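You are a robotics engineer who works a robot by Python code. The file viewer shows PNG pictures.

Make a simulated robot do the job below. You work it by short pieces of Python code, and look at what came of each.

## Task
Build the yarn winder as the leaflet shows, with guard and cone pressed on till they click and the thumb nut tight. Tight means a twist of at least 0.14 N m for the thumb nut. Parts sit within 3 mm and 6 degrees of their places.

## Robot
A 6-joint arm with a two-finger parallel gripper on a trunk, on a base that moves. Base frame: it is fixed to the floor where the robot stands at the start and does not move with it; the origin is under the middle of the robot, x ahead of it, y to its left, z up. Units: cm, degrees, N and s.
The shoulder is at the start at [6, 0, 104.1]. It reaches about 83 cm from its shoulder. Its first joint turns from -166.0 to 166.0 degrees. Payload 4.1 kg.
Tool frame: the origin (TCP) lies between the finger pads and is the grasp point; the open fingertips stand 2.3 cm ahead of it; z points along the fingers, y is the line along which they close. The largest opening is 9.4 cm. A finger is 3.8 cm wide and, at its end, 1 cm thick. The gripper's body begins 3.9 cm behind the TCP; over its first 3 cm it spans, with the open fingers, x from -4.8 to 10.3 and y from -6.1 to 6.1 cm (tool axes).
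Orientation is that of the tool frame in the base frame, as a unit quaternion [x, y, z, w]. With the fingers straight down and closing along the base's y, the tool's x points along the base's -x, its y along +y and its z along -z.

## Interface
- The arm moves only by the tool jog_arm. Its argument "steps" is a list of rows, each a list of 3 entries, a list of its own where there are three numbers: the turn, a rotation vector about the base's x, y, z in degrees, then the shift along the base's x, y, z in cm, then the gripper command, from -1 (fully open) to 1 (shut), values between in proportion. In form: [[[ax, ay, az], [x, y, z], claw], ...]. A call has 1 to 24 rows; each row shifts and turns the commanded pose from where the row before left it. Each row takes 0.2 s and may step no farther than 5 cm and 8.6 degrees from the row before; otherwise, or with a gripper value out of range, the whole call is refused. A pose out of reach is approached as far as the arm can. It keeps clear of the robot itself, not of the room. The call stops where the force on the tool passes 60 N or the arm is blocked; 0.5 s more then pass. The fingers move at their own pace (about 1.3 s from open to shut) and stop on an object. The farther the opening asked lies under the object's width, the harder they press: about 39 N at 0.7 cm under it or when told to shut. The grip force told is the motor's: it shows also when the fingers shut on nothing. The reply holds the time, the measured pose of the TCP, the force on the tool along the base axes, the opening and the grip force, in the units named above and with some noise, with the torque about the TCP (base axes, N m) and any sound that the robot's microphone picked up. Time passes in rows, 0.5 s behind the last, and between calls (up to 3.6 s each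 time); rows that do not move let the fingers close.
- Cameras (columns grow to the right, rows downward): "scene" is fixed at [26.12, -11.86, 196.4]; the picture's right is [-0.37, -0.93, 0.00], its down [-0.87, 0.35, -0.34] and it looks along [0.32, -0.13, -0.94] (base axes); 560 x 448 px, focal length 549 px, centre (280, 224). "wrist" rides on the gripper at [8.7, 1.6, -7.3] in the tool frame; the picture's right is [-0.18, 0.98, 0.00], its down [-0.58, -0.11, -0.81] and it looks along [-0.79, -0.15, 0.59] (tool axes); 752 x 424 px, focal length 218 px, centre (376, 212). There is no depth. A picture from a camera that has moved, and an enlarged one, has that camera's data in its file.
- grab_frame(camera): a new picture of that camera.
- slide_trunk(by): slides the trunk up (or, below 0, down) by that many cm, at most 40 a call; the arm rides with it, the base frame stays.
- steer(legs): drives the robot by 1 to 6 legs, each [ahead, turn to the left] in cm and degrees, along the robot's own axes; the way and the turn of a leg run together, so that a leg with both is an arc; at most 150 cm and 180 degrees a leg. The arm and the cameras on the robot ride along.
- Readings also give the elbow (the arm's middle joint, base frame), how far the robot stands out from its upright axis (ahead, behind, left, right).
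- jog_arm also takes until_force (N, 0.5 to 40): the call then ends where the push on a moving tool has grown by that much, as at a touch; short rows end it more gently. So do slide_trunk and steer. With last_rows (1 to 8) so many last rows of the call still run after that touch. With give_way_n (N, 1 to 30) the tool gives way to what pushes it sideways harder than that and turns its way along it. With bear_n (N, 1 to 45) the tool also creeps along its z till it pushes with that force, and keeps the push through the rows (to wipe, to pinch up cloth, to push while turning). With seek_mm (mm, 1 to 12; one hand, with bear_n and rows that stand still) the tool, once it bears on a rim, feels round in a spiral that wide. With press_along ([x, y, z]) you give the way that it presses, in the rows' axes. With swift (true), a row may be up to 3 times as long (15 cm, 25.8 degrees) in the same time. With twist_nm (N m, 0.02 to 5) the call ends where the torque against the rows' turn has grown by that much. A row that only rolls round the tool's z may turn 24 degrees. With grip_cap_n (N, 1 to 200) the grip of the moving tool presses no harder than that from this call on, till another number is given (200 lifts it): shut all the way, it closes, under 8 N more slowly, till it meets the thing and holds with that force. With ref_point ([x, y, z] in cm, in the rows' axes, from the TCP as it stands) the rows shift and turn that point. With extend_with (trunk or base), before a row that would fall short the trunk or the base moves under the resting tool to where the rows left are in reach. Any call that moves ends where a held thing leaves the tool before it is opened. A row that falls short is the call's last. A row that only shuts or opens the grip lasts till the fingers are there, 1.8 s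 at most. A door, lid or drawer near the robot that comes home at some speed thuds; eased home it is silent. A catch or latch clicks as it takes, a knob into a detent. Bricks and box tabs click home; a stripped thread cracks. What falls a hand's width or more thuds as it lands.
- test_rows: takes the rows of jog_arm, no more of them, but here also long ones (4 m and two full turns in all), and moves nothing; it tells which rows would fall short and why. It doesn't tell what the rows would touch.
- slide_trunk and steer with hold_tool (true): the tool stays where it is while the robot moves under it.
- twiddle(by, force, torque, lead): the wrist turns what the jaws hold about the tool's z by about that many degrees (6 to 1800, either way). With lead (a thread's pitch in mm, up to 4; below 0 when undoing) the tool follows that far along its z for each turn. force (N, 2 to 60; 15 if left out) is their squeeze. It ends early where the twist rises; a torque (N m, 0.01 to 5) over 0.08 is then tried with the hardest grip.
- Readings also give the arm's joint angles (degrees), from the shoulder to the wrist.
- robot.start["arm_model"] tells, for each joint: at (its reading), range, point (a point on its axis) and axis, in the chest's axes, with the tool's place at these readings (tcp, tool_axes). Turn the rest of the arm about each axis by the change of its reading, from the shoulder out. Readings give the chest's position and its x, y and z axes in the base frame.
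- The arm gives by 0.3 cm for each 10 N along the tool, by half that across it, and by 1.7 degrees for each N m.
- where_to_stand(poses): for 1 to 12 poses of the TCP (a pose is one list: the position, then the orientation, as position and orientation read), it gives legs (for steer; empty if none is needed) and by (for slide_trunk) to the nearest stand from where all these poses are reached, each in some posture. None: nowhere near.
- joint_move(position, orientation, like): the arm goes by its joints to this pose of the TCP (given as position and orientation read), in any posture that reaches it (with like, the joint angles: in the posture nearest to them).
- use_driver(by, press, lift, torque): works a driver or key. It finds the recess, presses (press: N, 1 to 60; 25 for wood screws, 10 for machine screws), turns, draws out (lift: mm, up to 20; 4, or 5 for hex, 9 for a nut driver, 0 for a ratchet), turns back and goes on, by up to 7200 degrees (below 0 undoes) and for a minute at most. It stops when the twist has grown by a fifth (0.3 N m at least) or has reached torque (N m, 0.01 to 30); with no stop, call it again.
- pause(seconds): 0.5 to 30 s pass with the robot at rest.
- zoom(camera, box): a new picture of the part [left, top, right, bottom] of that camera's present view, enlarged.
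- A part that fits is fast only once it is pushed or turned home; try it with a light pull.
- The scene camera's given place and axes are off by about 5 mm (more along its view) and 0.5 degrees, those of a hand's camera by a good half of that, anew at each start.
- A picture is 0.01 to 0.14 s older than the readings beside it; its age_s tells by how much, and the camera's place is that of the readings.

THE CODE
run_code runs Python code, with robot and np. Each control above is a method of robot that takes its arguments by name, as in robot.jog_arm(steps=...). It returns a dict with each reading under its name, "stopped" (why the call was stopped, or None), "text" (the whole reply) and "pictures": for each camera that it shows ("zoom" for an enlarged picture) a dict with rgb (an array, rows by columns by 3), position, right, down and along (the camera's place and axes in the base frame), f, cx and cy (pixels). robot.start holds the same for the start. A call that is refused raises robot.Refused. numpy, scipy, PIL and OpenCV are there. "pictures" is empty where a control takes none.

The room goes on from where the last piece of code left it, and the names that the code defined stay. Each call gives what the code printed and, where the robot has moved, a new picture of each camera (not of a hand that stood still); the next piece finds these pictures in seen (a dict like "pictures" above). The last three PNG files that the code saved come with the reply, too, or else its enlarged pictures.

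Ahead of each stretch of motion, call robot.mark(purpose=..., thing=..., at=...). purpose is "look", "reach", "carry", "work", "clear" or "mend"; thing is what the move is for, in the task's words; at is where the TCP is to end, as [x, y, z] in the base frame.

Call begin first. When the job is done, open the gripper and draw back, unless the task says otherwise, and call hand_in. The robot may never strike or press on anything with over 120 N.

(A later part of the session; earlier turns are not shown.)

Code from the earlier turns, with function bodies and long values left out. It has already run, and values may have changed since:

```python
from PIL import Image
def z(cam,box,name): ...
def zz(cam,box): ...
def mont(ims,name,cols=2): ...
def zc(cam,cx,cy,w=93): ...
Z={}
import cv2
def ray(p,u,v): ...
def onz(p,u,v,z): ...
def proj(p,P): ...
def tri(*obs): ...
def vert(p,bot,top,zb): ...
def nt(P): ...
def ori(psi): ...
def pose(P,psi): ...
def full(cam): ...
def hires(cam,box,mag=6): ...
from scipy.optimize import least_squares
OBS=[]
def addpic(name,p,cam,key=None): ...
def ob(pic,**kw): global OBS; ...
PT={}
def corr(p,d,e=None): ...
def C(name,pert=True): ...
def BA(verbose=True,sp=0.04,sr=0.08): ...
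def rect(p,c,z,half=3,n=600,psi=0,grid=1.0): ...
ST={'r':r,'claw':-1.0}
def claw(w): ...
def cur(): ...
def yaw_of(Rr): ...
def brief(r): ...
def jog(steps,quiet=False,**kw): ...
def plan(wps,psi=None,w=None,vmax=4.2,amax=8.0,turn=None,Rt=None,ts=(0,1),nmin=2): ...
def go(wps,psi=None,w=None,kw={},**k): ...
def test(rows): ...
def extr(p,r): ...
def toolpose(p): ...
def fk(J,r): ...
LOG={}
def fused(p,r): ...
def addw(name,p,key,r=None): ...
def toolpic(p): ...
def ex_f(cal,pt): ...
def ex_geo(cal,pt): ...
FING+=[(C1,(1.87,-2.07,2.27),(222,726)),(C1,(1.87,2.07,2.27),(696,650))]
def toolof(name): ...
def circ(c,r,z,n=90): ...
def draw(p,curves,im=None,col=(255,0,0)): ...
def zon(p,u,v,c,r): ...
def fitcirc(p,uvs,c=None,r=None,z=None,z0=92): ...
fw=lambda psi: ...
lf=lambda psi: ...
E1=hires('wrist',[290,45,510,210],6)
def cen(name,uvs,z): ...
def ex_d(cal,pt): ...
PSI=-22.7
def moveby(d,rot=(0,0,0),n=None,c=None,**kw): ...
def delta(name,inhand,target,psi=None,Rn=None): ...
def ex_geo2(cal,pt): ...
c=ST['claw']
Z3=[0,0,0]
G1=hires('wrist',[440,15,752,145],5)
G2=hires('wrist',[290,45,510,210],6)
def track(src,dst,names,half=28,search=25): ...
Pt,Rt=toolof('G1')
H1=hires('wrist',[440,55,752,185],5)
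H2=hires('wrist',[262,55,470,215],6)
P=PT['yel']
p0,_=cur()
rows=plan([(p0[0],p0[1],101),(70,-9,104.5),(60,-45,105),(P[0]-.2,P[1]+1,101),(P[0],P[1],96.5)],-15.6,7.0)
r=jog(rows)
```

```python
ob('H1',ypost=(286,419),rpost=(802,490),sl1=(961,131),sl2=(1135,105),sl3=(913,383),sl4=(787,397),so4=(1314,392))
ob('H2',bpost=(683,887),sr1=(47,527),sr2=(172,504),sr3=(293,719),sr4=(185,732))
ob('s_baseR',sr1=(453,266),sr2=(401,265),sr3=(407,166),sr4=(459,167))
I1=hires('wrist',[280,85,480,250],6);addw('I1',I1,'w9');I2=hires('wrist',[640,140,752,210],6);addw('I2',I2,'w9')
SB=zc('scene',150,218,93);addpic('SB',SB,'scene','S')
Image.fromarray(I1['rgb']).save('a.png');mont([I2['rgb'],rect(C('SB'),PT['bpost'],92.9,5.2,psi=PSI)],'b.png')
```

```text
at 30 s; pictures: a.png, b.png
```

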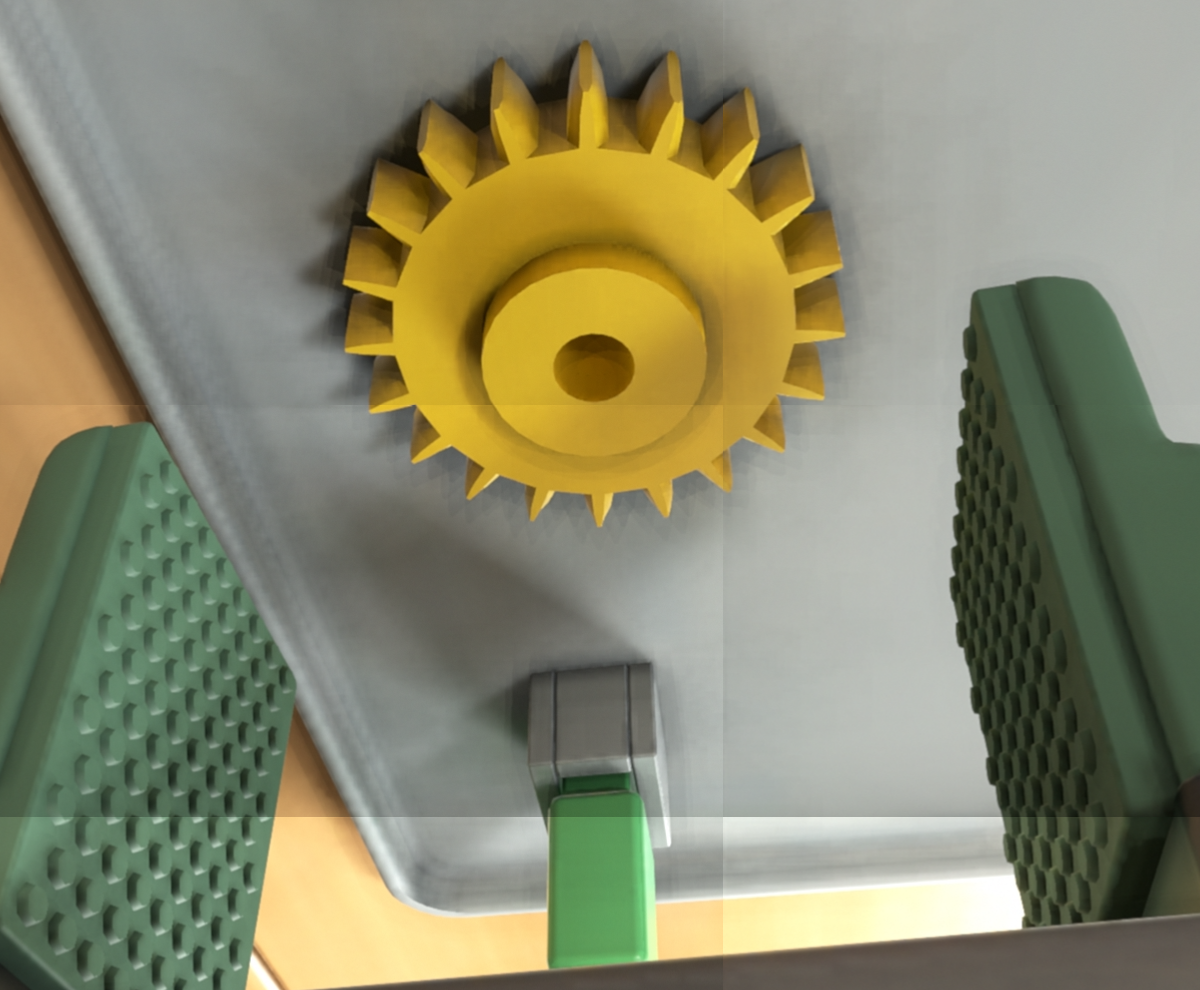

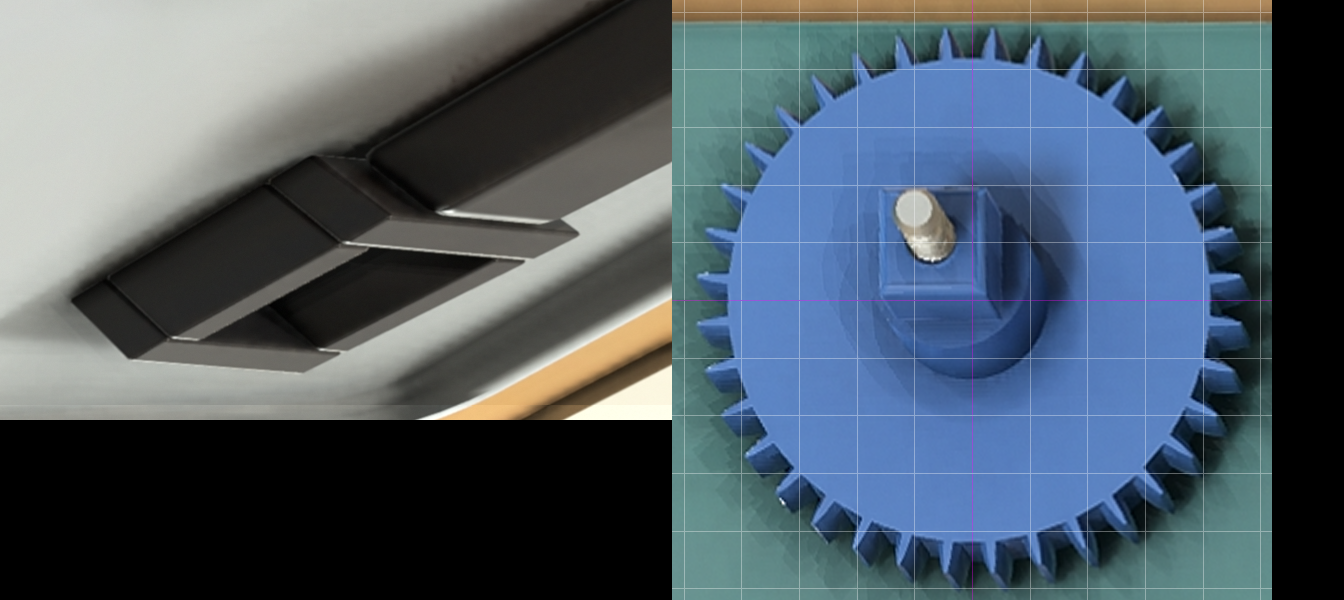

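```python
ob('I1',yel=(594,368));ob('I2',ck1=(131,358),ck2=(393,215),ck3=(579,233),ck4=(304,373))
FING+=[(I1,(1.87,-3.58,2.27),(152,422)),(I1,(1.87,3.58,2.27),(974,292))]
def baseshift():
    out=[]
    for nm,(cx,cy),(x0,y0,x1,y1) in(('baseL',(95,218),(40,300,130,410)),('baseL',(95,218),(85,30,160,100)),('baseR',(170,218),(440,30,520,100)),('baseR',(170,218),(420,350,510,430))):
        p=zc('scene',cx,cy,80);t=Z[nm]['rgb'][y0:y1,x0:x1]
        sc=cv2.matchTemplate(p['rgb'],t,cv2.TM_CCOEFF_NORMED);j,i=np.unravel_index(sc.argmax(),sc.shape);out.append((int(i-x0),int(j-y0),round(float(sc.max()),2)))
    print('base shift px (33 px/cm)',out)
baseshift()
BA(sp=.07,sr=.1,verbose=['yel','bpost','ypost','ywash','rpost','sr1','sr2','sr3','sr4','sl1','sl2','sl3','sl4'])
Pt,Rt=toolof('I1');print('tcp',Pt,yaw_of(Rt),'yel in tool',Rt.inv().apply(PT['yel']-Pt))
q=C('I1');yc=PT['yel'][:2]
print('root',fitcirc(q,[(550,153),(628,151),(690,167),(490,173),(393,310),(795,300),(570,492),(630,490),(410,245),(775,225),(420,405),(770,410)],c=yc))
print('hub',fitcirc(q,[(594,268),(481,362),(707,355),(594,456),(510,300),(680,298)],c=yc))
def phase(q,tips,c,z,pitch):
    P=np.array([onz(q,*uv,z) for uv in tips]);d=P[:,:2]-c;a=np.arctan2(d[:,1],d[:,0])
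    ph=np.degrees(np.angle(np.exp(1j*a*360/pitch).mean()))*pitch/360
    print('r',np.linalg.norm(d,axis=1),'ang',np.degrees(a)%pitch,'phase',ph%pitch);return ph
phase(q,[(345,350),(369,412),(412,463),(467,499),(532,522),(600,527),(668,517),(731,492),(785,451),(825,398),(846,335),(343,282)],yc,91.45,18)
print('bottom',[zon(q,*uv,yc,2.75)[0] for uv in((586,40),(501,57),(674,50))])
```

```text
base shift px (33 px/cm) [(0, 0, 1.0), (0, 0, 1.0), (0, 0, 1.0), (0, 0, 1.0)]
wrist [ 0.04 -0.12  0.09  0.05 -0.29 -0.07] +- [0.03 0.04 0.07 0.09 0.08 0.07]
scene [ 0.02  0.37  0.33  0.08 -0.04 -0.11] +- [0.25 0.28 0.12 0.15 0.12 0.06]
yel [ 57.61 -59.23  91.99] +- [0.06 0.06 0.09] 8
bpost [71.75 -4.46 96.88] +- [0.07 0.05 0.08] 4
ypost [74.45  2.01 93.21] +- [0.07 0.05 0.09] 6
ywash [74.45  2.01 91.88] +- [0.07 0.05 0.09] 4
rpost [75.99  5.7  95.38] +- [0.07 0.05 0.08] 5
sl1 [75.35  8.24 92.3 ] +- [0.08 0.06 0.09] 5
sl2 [75.97  9.63 92.29] +- [0.08 0.06 0.09] 5
sl3 [78.82  8.45 92.3 ] +- [0.08 0.06 0.09] 4
sl4 [78.24  7.21 92.31] +- [0.09 0.06 0.09] 2
sr1 [67.78 -9.98 92.29] +- [0.06 0.06 0.09] 2
sr2 [68.32 -8.63 92.3 ] +- [0.06 0.05 0.09] 2
sr3 [71.16 -9.83 92.31] +- [0.07 0.06 0.09] 2
sr4 [ 70.59 -11.17  92.3 ] +- [0.07 0.06 0.09] 2
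  big ('s_crank', 'knob', 238.0, 172.0) [-0.26  2.72]
  big ('s_baseL', 'sl4', 303.0, 156.0) [-2.87  1.16]
  big ('H1', 'sl1', 961.0, 131.0) [-2.55  0.63]
tcp [ 57.62 -59.4   96.5 ] -15.877332803790887 yel in tool [0.06 0.13 4.5 ]
root (array([ 57.61, -59.23]), np.float64(2.182625695354612), np.float64(91.54262934270368), 0.08007758134315024)
hub (array([ 57.61, -59.23]), np.float64(1.1995802437360301), np.float64(92.00923024702332), 0.011834657111145841)
r [2.74 2.78 2.8  2.81 2.84 2.82 2.82 2.82 2.79 2.77 2.75 2.72] ang [13.07 12.97 12.83 12.14 12.06 11.55 11.21 10.68 10.43  9.99  9.61 13.18] phase 11.651988351807729
bottom [np.float64(90.65743651610222), np.float64(90.66338286159895), np.float64(90.63497116377735)]
at 30 s; pictures: 192_zoom.png, 193_zoom.png, 194_zoom.png
```

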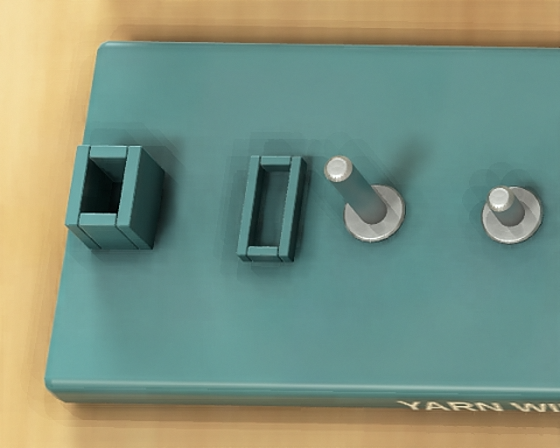

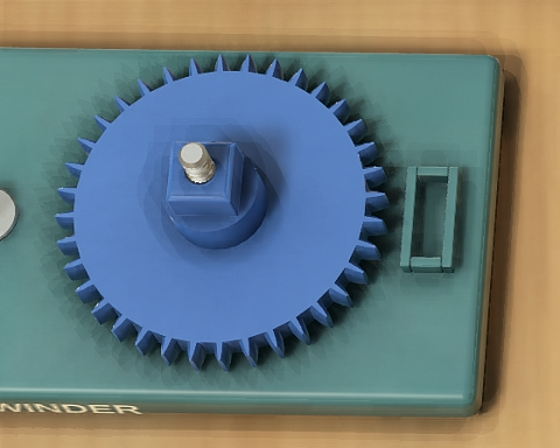

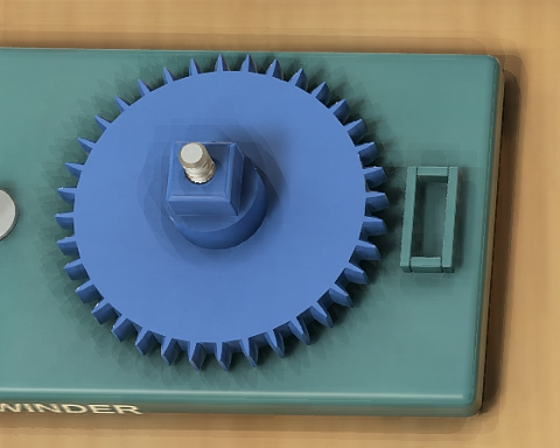

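```python
d,rot=delta('I1',[0,0,0],[PT['yel'][0],PT['yel'][1],93.15],-15.5);print(d,rot)
c=claw(6.5)
jog([[rot*[0,0,1],[d[0],d[1],-1.2],c],[Z3,[0,0,-1.2],c],[Z3,[0,0,-.6],c],[Z3,[0,0,d[2]+3.0],c]],quiet=True)
r=jog([[Z3,Z3,1]])
J1=hires('wrist',[280,85,480,250],6);addw('J1',J1,'w10');Image.fromarray(J1['rgb']).save('a.png')
```

```text
[-0.01  0.16 -3.35] [-0.22  0.03  0.38]
t 32.6 pos [57.38, -59.32, 93.03] psi -15.29 z [0.0022, 0.0017, -1.0] F [0.3, -0.3, -0.1] Tq [-0.03, -0.02, -0.04] w 5.26 gf 38.4 J [36.1, 49.8, 0.0, 79.9, 0.2, 50.4, -39.8] stopped None
   mean force [-0.06, -0.03, 0.14]
   joints allow a turn about the tool's z of [210.0, -130.0]
at 33 s; pictures: scene, wrist, a.png
```

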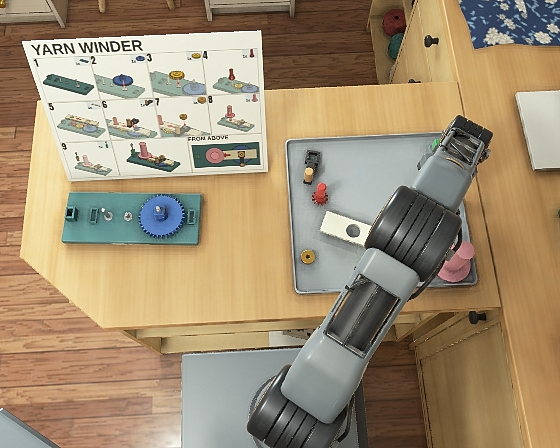

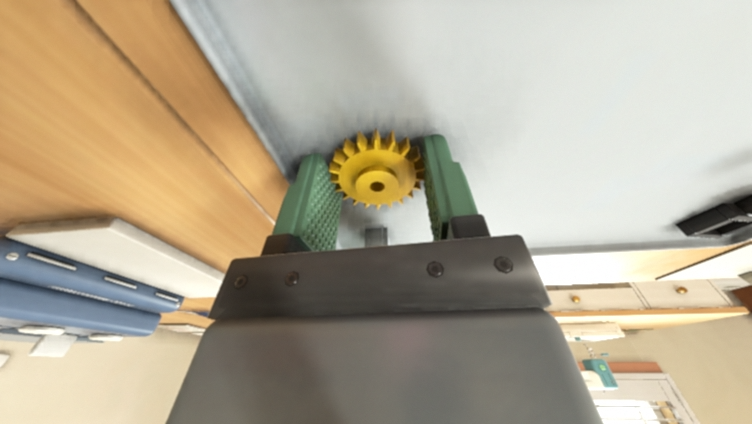

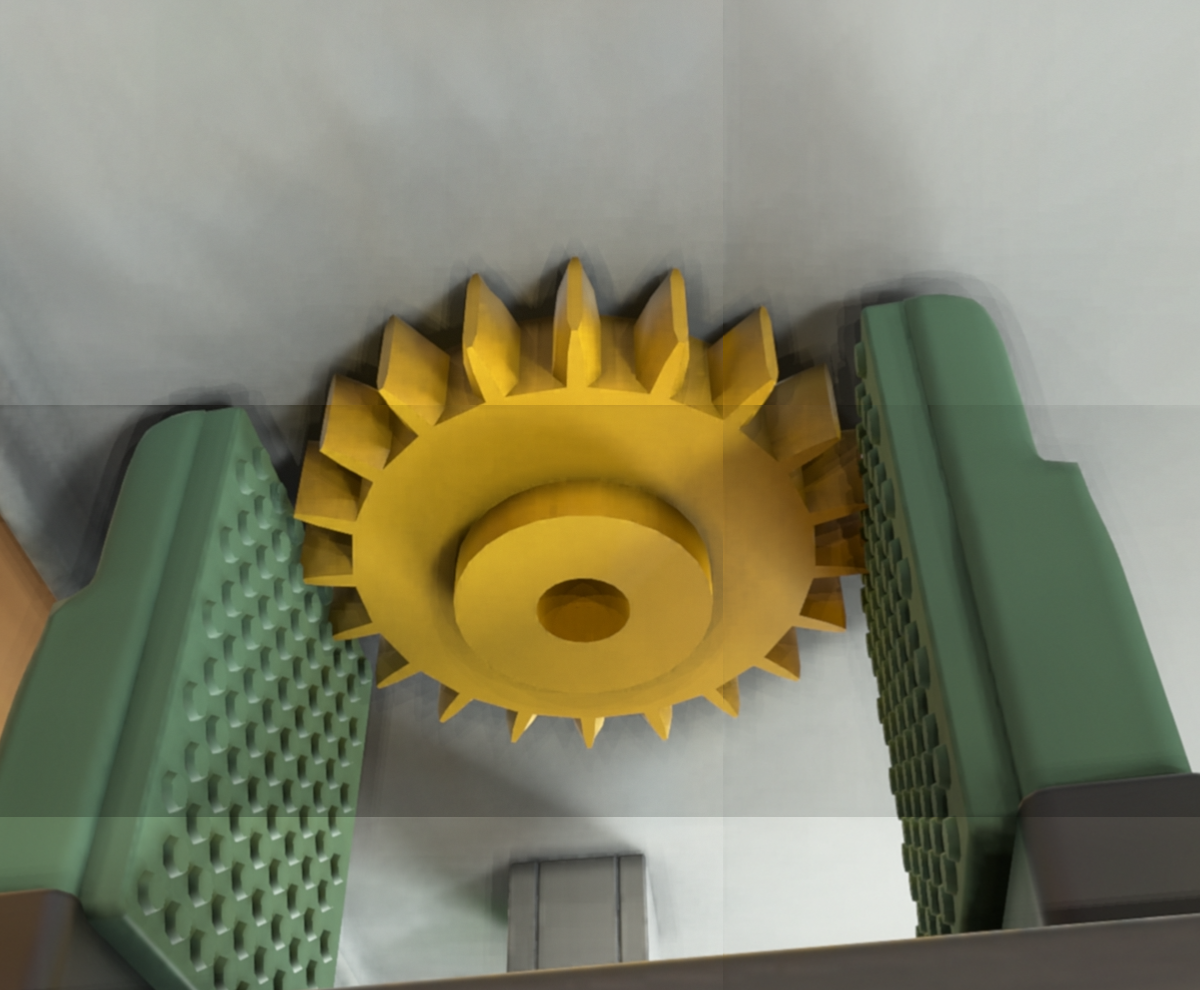

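```python
q=toolpic(J1)
hubJ=[(583,516),(454,600),(714,592),(583,692),(500,535),(668,533)]
rootJ=[(535,394),(620,390),(462,413),(700,408),(352,545),(815,545),(550,716),(630,714),(420,677),(745,672)]
print(fitcirc(q,hubJ,r=1.2,z0=1),fitcirc(q,rootJ,r=2.19,z0=1.5),onz(q,583,610,1.05))
phase(q,[(293,517),(304,582),(332,639),(377,688),(440,723),(514,743),(590,749),(667,742),(738,718),(800,679),(847,630),(864,571)],fitcirc(q,rootJ,r=2.19,z0=1.5)[0],1.6,18)
robot.mark(purpose='carry',thing='yellow gear',at=[74.45,2.0,94.4])
p0,_=cur();P=PT['ypost']
rows=plan([(p0[0],p0[1],98),(57.8,-56,102.5),(62,-25,103.5),(72,-1,103),(P[0],P[1],101.2)],58.3,ts=(.2,.95));print(len(rows));r=jog(rows)
K1=hires('wrist',[290,40,470,215],6);addw('K1',K1,'w11');Image.fromarray(K1['rgb']).save('a.png')
```

```text
(array([-0.11,  0.  ]), 1.2, np.float64(1.1679918158507538), 0.02429409624102874) (array([-0.17, -0.03]), 2.19, np.float64(1.6573444602981564), 0.05911145514277072) [0.02 0.01 1.05]
r [2.73 2.65 2.64 2.68 2.68 2.66 2.66 2.69 2.69 2.68 2.71 2.66] ang [10.14 10.38 10.41 10.08  9.76  9.08  8.68  8.2   7.85  7.1   7.22  7.6 ] phase 8.879356943673836
20
t 37.1 pos [74.67, 2.27, 101.35] psi 58.15 z [-0.0017, -0.001, -1.0] F [-0.5, 0.3, 0.2] Tq [0.03, 0.0, 0.02] w 5.26 gf 38.8 J [-38.0, 36.5, 0.0, 88.0, 0.0, 55.7, -38.9] stopped None
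   joints allow a turn about the tool's z of [210.0, -130.0]
at 37 s; pictures: scene, wrist, a.png
```

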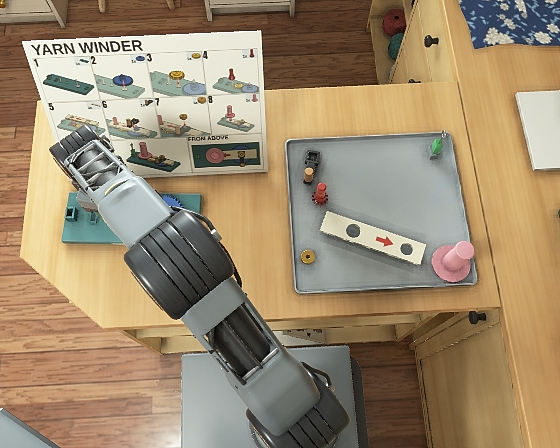

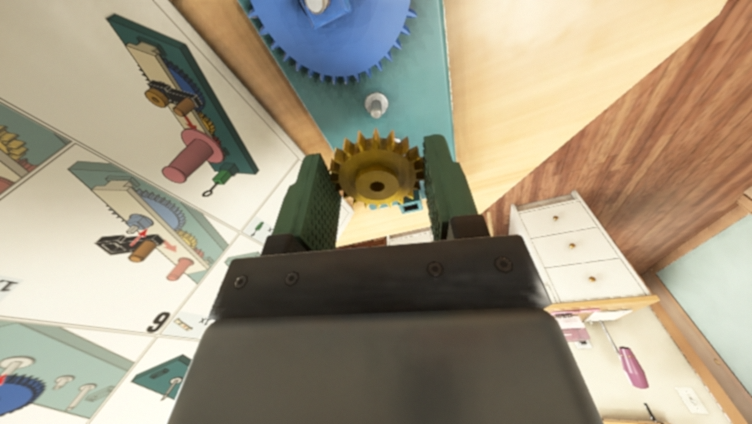

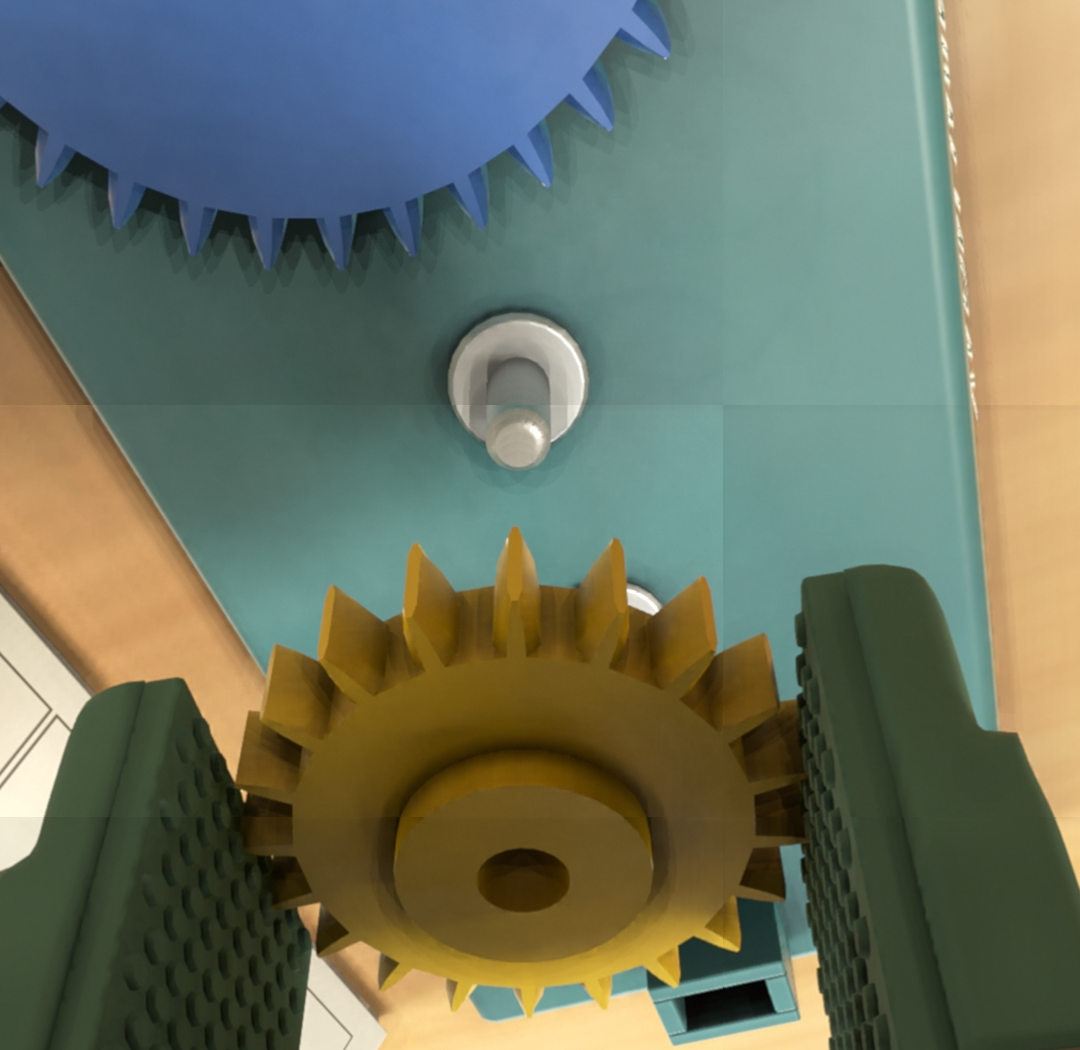

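```python
from scipy.ndimage import map_coordinates,gaussian_filter
def edgefit(q,c,r,z,free=('x','y','z'),arcs=((0,360),),search=5,n=360,thr=1.0,iters=3,show=None):
    im=gaussian_filter(q['rgb'].astype(float),(1,1,0));par=dict(x=c[0],y=c[1],r=r,z=z)
    ang=np.concatenate([np.arange(a,b,360/n) for a,b in arcs]);a=np.radians(ang)
    def pts(p,a,dr=0): return np.stack([p['x']+(p['r']+dr)*np.cos(a),p['y']+(p['r']+dr)*np.sin(a),np.full(len(a),p['z'])],1)
    for it in range(iters):
        uv=proj(q,pts(par,a));tg=proj(q,pts(par,a+.01))-uv;nr=np.stack([tg[:,1],-tg[:,0]],1);nr/=np.linalg.norm(nr,axis=1)[:,None]
        s=np.arange(-search,search+.01,.25);S=uv[:,None]+nr[:,None]*s[None,:,None]
        prof=np.stack([map_coordinates(im[...,k],[S[...,1]-.5,S[...,0]-.5],order=1,mode='nearest') for k in range(3)],-1)
        g=np.linalg.norm(np.gradient(prof,axis=1),axis=-1)*4;k=g.argmax(1);ok=(g.max(1)>thr)&(k>0)&(k<len(s)-1)
        E=S[np.arange(len(a)),k][ok]
        def f(x):
            p=dict(par);p.update(zip(free,x));return ((proj(q,pts(p,a[ok]))-E)*nr[ok]).sum(1)
        so=least_squares(f,[par[k_] for k_ in free],loss='cauchy',f_scale=.7);par.update(zip(free,so.x));search=max(3,search*.6)
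    print({k:round(float(v),3) for k,v in par.items()},'n',ok.sum(),'med',np.median(np.abs(so.fun)).round(2))
    return par
for nm in (J1,K1):
    q=toolpic(nm)
    a=edgefit(q,(-.15,-.02),2.1875,1.65,search=7,thr=2);b=edgefit(q,(-.11,0),1.2,1.17,thr=1.5);edgefit(q,(a['x'],a['y']),.45,b['z'],free=('r','z'))
q=C('I1');a=edgefit(q,yc,2.1875,91.55,search=7,thr=2);edgefit(q,(a['x'],a['y']),1.2,92,free=('r','z'),thr=1.5)
q=toolpic(E1);edgefit(q,(0,0),4.1875,3.89,search=6,thr=2,arcs=((-115,115),))
q=toolpic(H2);edgefit(q,(0,0),4.1875,3.89,search=6,thr=2,arcs=((-115,115),))
q=C('K1');edgefit(q,PT['bpost'],4.1875,92.88,search=12,thr=2,arcs=((20,110),))
ob('K1',ypost=(518,444),ywash=cen('K1',[(518,316),(453,385),(585,383),(470,335),(566,335),(470,428),(568,426)],91.9),so2=(0,0))
OBS=[o for o in OBS if not(o[0]=='K1' and o[1]=='so2')]
print([ (n,proj(q,PT[n])) for n in('so1','so2','so3','so4','ypost','ywash')])
K2=hires('wrist',[235,0,430,90],6);addw('K2',K2,'w11');Image.fromarray(K2['rgb']).save('a.png')
```

```text
{'x': -0.188, 'y': -0.025, 'r': 2.188, 'z': 1.683} n 303 med 0.48
{'x': -0.159, 'y': -0.019, 'r': 1.2, 'z': 1.203} n 344 med 0.25
{'x': -0.188, 'y': -0.025, 'r': 0.436, 'z': 1.229} n 360 med 0.24
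{'x': -0.184, 'y': -0.024, 'r': 2.188, 'z': 1.681} n 302 med 0.5
{'x': -0.159, 'y': -0.018, 'r': 1.2, 'z': 1.204} n 348 med 0.25
{'x': -0.184, 'y': -0.024, 'r': 0.435, 'z': 1.226} n 360 med 0.24
{'x': 57.682, 'y': -59.268, 'r': 2.188, 'z': 91.453} n 292 med 0.28
{'x': 57.682, 'y': -59.268, 'r': 1.204, 'z': 91.903} n 354 med 0.24
{'x': -0.023, 'y': -0.011, 'r': 4.188, 'z': 3.936} n 189 med 0.47
{'x': -0.021, 'y': -0.012, 'r': 4.188, 'z': 3.931} n 189 med 0.26
{'x': 71.784, 'y': -4.466, 'r': 4.188, 'z': 92.994} n 71 med 0.24
K1 r 0.852 err 0.014 [518.48 384.45]
[('so1', array([782.72, 956.65])), ('so2', array([ 800.27, 1015.71])), ('so3', array([ 674.33, 1042.04])), ('so4', array([648.95, 986.36])), ('ypost', array([521.1 , 440.36])), ('ywash', array([520.9 , 384.42]))]
at 37 s; pictures: a.png
```

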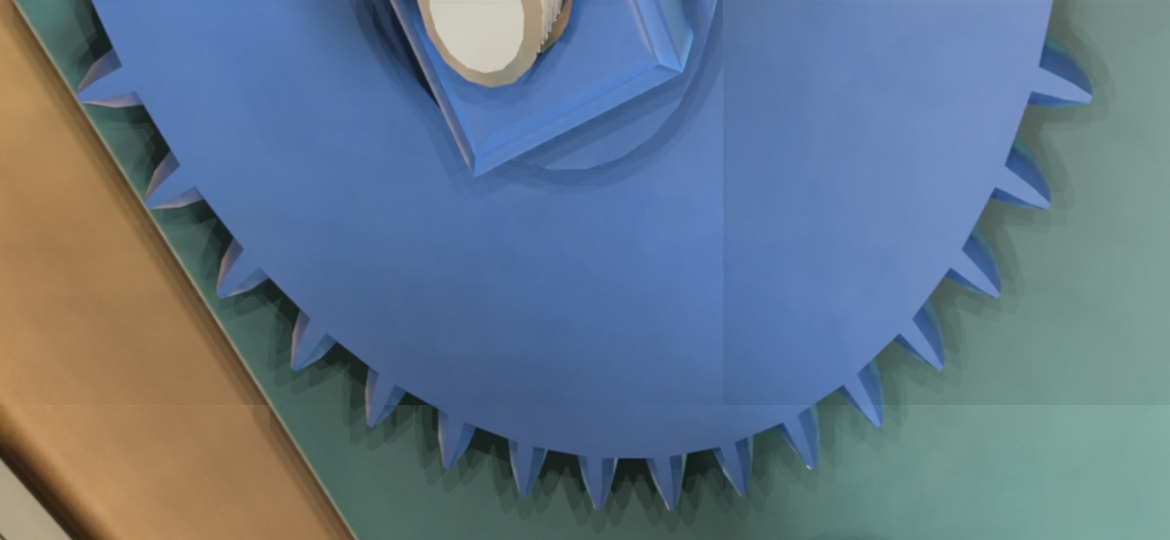

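```python
ob('K1',so2=(799,1019),so3=(672,1044))
q=C('K2');e=edgefit(q,PT['bpost'],.27,PT['bpost'][2],free=('x','y','r'),search=14,arcs=((-30,170),));ob('K2',bpost=proj(q,[e['x'],e['y'],e['z']]))
ob('J1',yel=(583,610))
OBS=[o for o in OBS if not(o[0]=='s_crank' and o[1]=='knob')]
BA(sp=.07,sr=.1,verbose=['yel','bpost','ypost','ywash'])
Pt,Rt=toolof('J1');print('yel in tool J1',Rt.inv().apply(PT['yel']-Pt))
Pt,Rt=toolof('H2');print('bpost in tool H2',Rt.inv().apply(PT['bpost']-Pt))
Pt,Rt=toolof('K1');print('tcp',Pt,yaw_of(Rt),Rt.apply([0,0,1]).round(4).tolist(),'post in tool',Rt.inv().apply(PT['ypost']-Pt))
q=C('K2');phase(q,[(78,101),(146,208),(220,297),(293,371),(370,428),(447,468),(524,496),(598,510),(672,510),(744,496),(813,468),(880,428),(943,372),(999,297),(1050,208),(1091,101)],PT['bpost'][:2],92.8,10)
```

```text
{'x': 71.785, 'y': -4.495, 'r': 0.302, 'z': 96.876} n 190 med 0.21
wrist [ 0.04 -0.12  0.1   0.07 -0.3  -0.06] +- [0.03 0.03 0.06 0.09 0.07 0.07]
scene [ 0.03  0.32  0.32  0.06 -0.04 -0.09] +- [0.25 0.28 0.11 0.14 0.12 0.06]
yel [ 57.6  -59.26  91.95] +- [0.06 0.05 0.08] 9
bpost [71.77 -4.47 96.87] +- [0.05 0.04 0.07] 5
ypost [74.47  2.   93.21] +- [0.05 0.04 0.08] 7
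ywash [74.47  2.   91.87] +- [0.05 0.04 0.08] 5
  big ('s_baseL', 'sl4', 303.0, 156.0) [-2.87  1.15]
  big ('H1', 'sl1', 961.0, 131.0) [-2.55  0.62]
yel in tool J1 [-0.12 -0.01  1.18]
bpost in tool H2 [-0.02 -0.06 -0.02]
tcp [ 74.6    2.22 101.29] 58.187199724021326 [-0.0023, -0.0017, -1.0] post in tool [ 0.24 -0.01  8.08]
r [4.8  4.81 4.8  4.83 4.83 4.81 4.81 4.82 4.82 4.81 4.8  4.82 4.83 4.8  4.8  4.78] ang [2.99 2.91 2.91 2.73 2.7  2.6  2.63 2.37 2.3  2.23 2.12 2.   1.9  1.88 1.81 1.72] phase 2.362555477459284
at 37 s; pictures: none, as the robot has not moved
```

```python
YH=np.array([-.12,-.015,2.6])
d,rot=delta('K1',YH,PT['ypost']+[0,0,.35],58.4);print(d,rot)
r=moveby(d,rot*[.5,.5,1],n=4)
L1=hires('wrist',[215,0,470,215],5);addw('L1',L1,'w12');Image.fromarray(L1['rgb']).save('a.png')
```

```text
[-0.21 -0.32 -5.13] [ 0.1  -0.13  0.21]
t 38.3 pos [74.43, 2.01, 96.29] psi 58.57 z [-0.0027, 0.0008, -1.0] F [0.0, 0.3, -0.4] Tq [0.0, -0.03, -0.01] w 5.26 gf 39.3 J [-37.8, 40.9, 0.0, 90.1, 0.0, 49.1, -39.6] stopped None
   joints allow a turn about the tool's z of [210.0, -130.0]
at 38 s; pictures: scene, wrist, a.png
```

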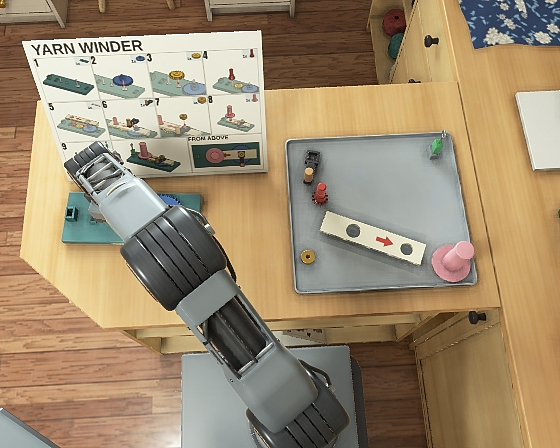

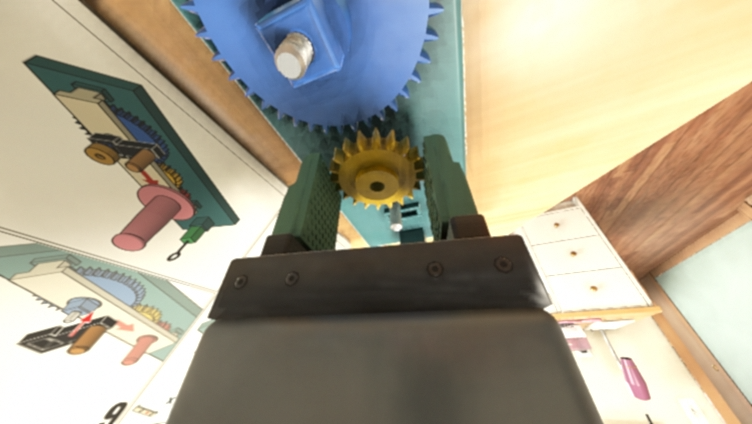

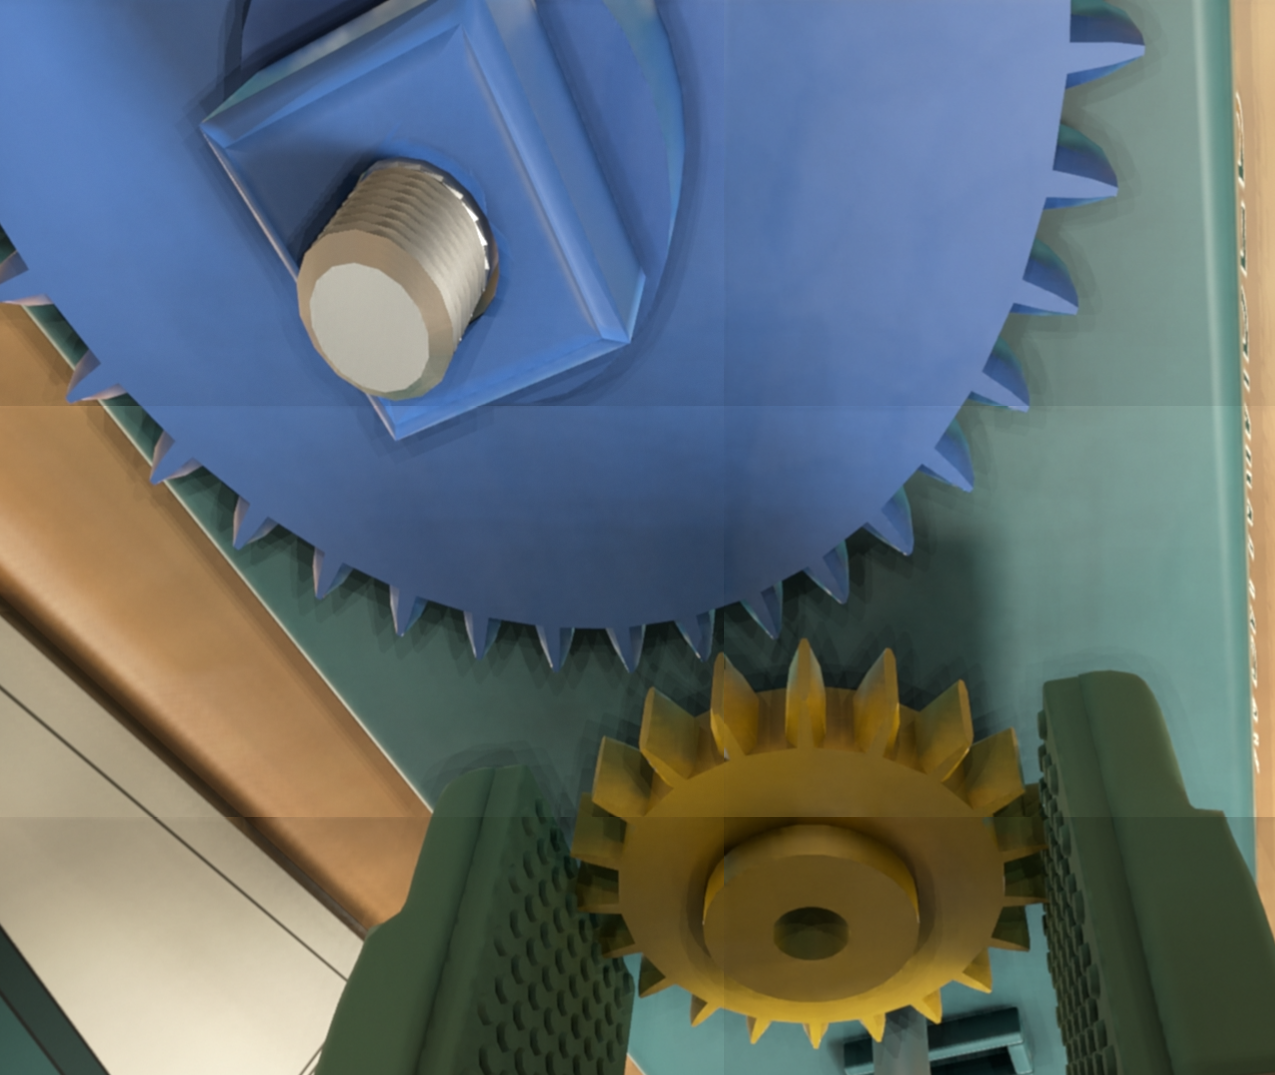

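```python
L2=hires('wrist',[350,190,470,255],6);addw('L2',L2,'w12')
q=C('L1');P0=onz(q,369,327,PT['bpost'][2]);e=edgefit(q,P0,.29,PT['bpost'][2],free=('x','y','r'),search=8);ob('L1',bpost=proj(q,[e['x'],e['y'],e['z']]))
print(proj(C('L2'),PT['rpost']));Image.fromarray(L2['rgb']).save('a.png')
q=toolpic(L1);e=edgefit(q,(7.05,-1.07),4.175,3.35,search=14,thr=2,arcs=((95,250),))
```

```text
{'x': 71.801, 'y': -4.408, 'r': 0.302, 'z': 96.869} n 326 med 0.27
[274.24 221.72]
{'x': 6.757, 'y': -1.088, 'r': 4.175, 'z': 3.318} n 124 med 0.24
at 38 s; pictures: a.png
```

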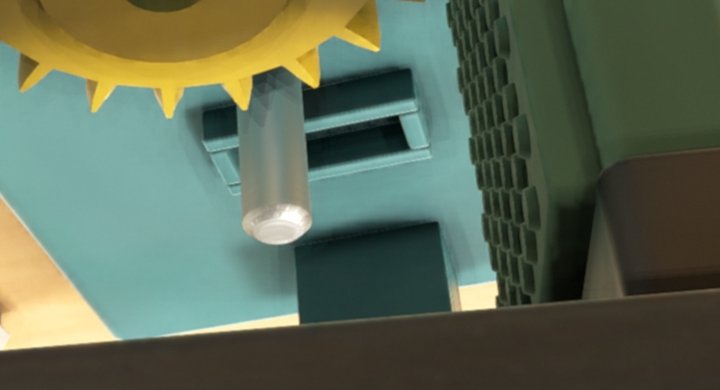

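```python
ob('L2',rpost=(278,229),sl1=(418,109),sl2=(431,156))
BA(sp=.07,sr=.1,verbose=['bpost','ypost','rpost'])
Pt,Rt=toolof('L1');print('tcp',Pt,yaw_of(Rt),Rt.apply([0,0,1]).round(4).tolist(),'post in tool',Rt.inv().apply(PT['ypost']-Pt),Rt.inv().apply(PT['bpost']-Pt))
print(delta('L1',YH,PT['ypost'],58.4))
```

```text
wrist [ 0.04 -0.11  0.09  0.09 -0.29 -0.05] +- [0.03 0.03 0.06 0.08 0.07 0.07]
scene [ 0.02  0.31  0.3   0.05 -0.04 -0.08] +- [0.25 0.28 0.1  0.14 0.12 0.05]
bpost [71.76 -4.46 96.9 ] +- [0.04 0.03 0.07] 6
ypost [74.46  2.01 93.24] +- [0.05 0.04 0.07] 7
rpost [76.    5.71 95.41] +- [0.05 0.04 0.07] 6
  big ('s_baseL', 'sl4', 303.0, 156.0) [-2.78  1.2 ]
  big ('H1', 'sl1', 961.0, 131.0) [-2.14  0.76]
  big ('L2', 'sl1', 418.0, 109.0) [-1.01 -6.97]
tcp [74.36  1.91 96.25] 58.60489988170805 [-0.0042, -0.001, -1.0] post in tool [-0.15 -0.03  3.  ] [ 6.8  -1.09 -0.63]
(array([ 0.02,  0.01, -0.4 ]), array([ 0.06, -0.24, -0.21]))
at 38 s; pictures: none, as the robot has not moved
```

```python
OBS=[o for o in OBS if not(o[0]=='L2' and o[1]=='sl1')]
c=ST['claw']
r=jog([[Z3,[.02,.01,-.2],c]]+[[Z3,[0,0,-.2],c]]*6+[[Z3,[0,0,-.13],c]]*6,until_force=6)
```

```text
t 41.3 pos [74.35, 1.93, 94.69] psi 58.57 z [-0.0027, 0.0008, -1.0] F [-0.3, 0.1, 1.3] Tq [-0.02, -0.05, 0.03] w 5.26 gf 39.5 J [-37.8, 42.7, 0.0, 90.2, 0.0, 47.2, -39.6] stopped stopped in row 13: the force on the tool changed by as much as was asked; the commanded pose now lies on the row's line, as far along as the tool got
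   joints allow a turn about the tool's z of [210.0, -130.0]
   stopped in row 13 the force on the tool changed by as much as was asked; the commanded pose now lies on the row's line, as far along as the tool got
at 41 s; pictures: scene, wrist
```

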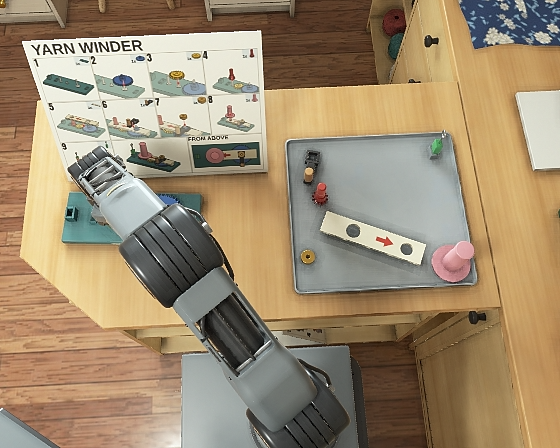

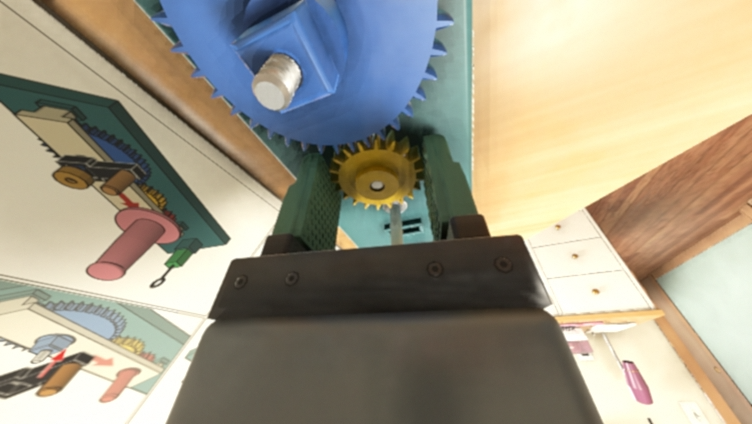

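```python
M1=hires('wrist',[215,40,470,245],5);addw('M1',M1,'w13');Image.fromarray(M1['rgb']).save('a.png')
q=toolpic(M1);e=edgefit(q,(6.8,-1.09),4.175,1.7,search=14,thr=2,arcs=((95,250),));e=edgefit(q,(-.12,-.015),2.175,1.63,search=7,thr=2)
rect_=rect(C('B2'),PT['red'],91.4,2.5,psi=0)
mont([rect_,rect(C('s_crank'),PT['red'],91.4,2.5,psi=0)],'b.png')
```

```text
{'x': 6.799, 'y': -1.08, 'r': 4.175, 'z': 1.63} n 122 med 0.25
{'x': -0.131, 'y': -0.014, 'r': 2.175, 'z': 1.628} n 304 med 0.28
at 41 s; pictures: a.png, b.png
```

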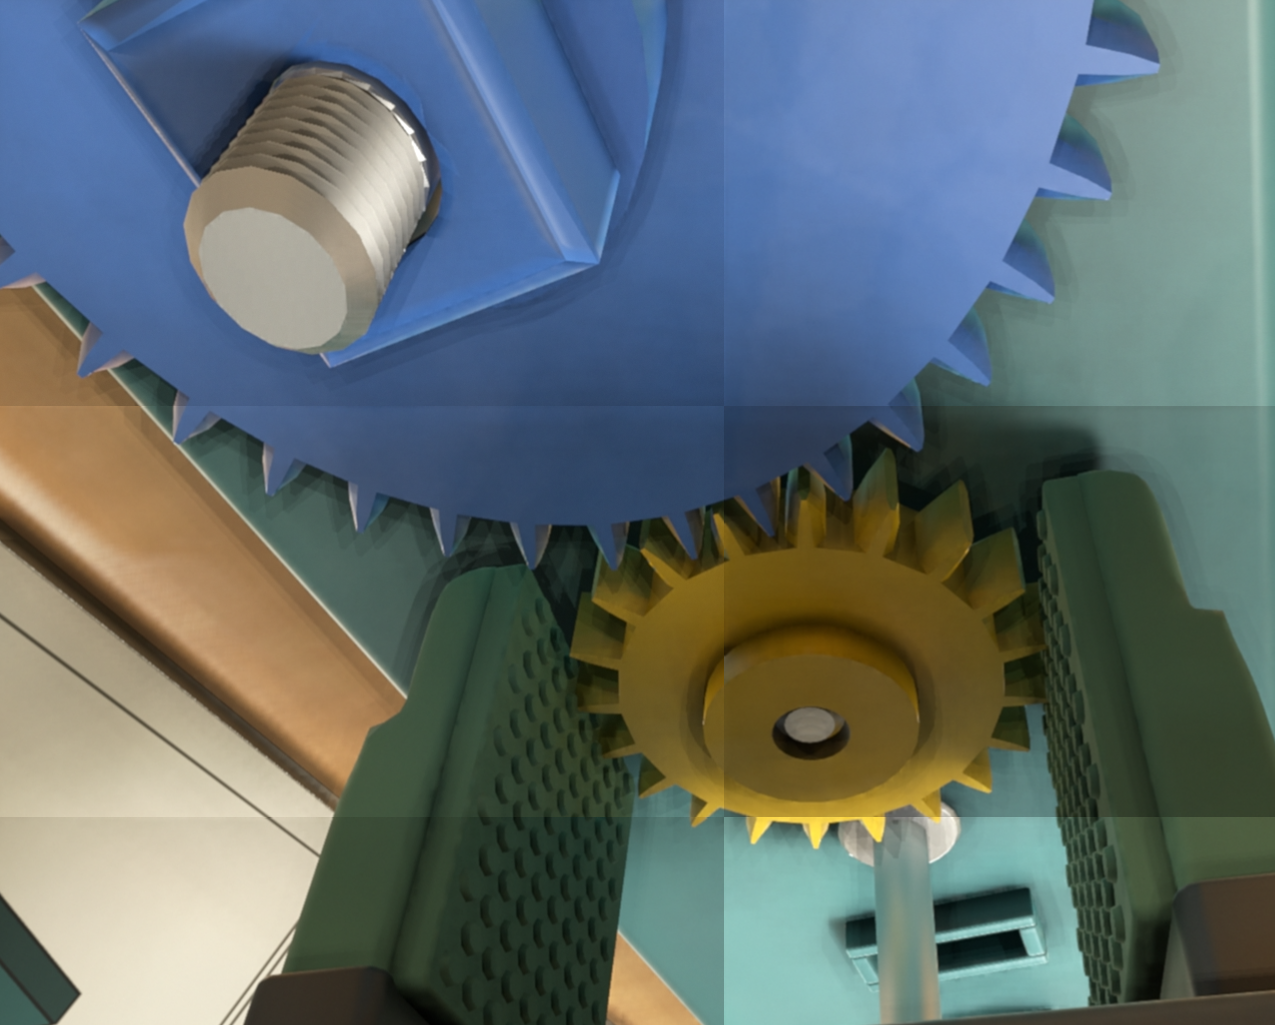

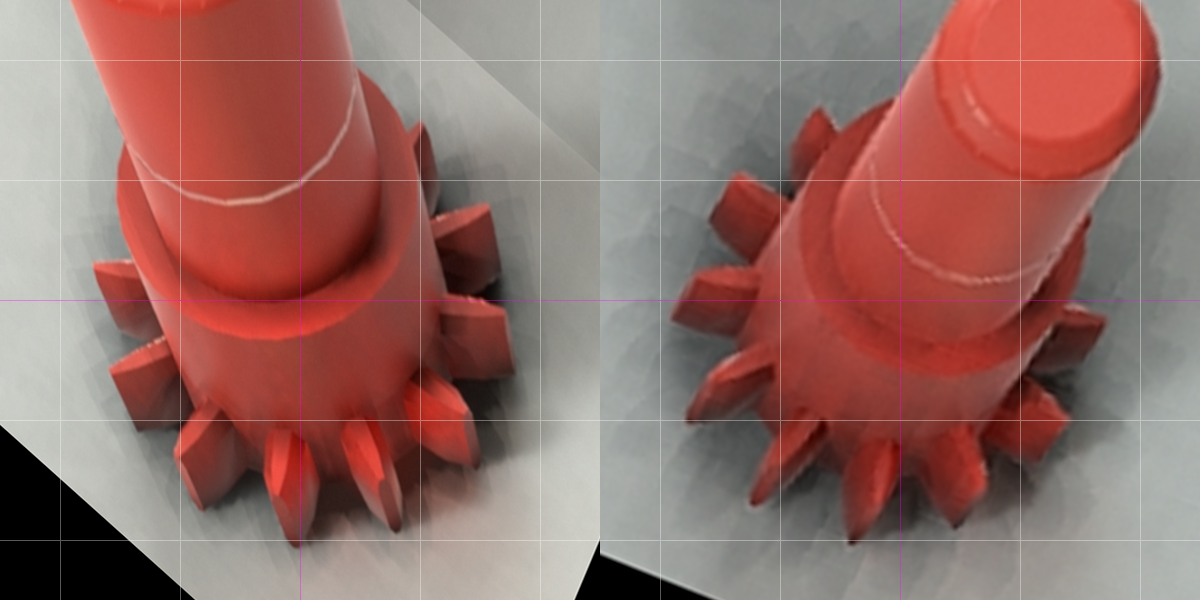

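```python
robot.mark(purpose='clear',thing='yellow gear',at=[74.4,2,101])
jog([[Z3,Z3,claw(6.4)]],quiet=True)
P=PT['red'];robot.mark(purpose='reach',thing='red spindle',at=[P[0],P[1],95.9])
p0,_=cur()
rows=plan([(p0[0],p0[1],99),(72.5,-2,102.5),(65,-29,103),(P[0],P[1],100.3)],-22,4.0,ts=(.22,.95))
for i in range(4): rows[i][2]=claw(6.4)
print(len(rows));r=jog(rows)
N1=hires('wrist',[300,50,470,215],6);addw('N1',N1,'w14');Image.fromarray(N1['rgb']).save('a.png')
```

```text
14
t 45.4 pos [64.1, -36.03, 100.28] psi -21.68 z [-0.002, 0.0004, -1.0] F [-0.3, -0.4, 0.5] Tq [-0.02, -0.03, 0.02] w 3.95 gf 0.0 J [10.6, 25.6, 0.0, 108.2, -0.1, 46.2, -7.6] stopped None
   joints allow a turn about the tool's z of [180.0, -160.0]
at 45 s; pictures: scene, wrist, a.png
```

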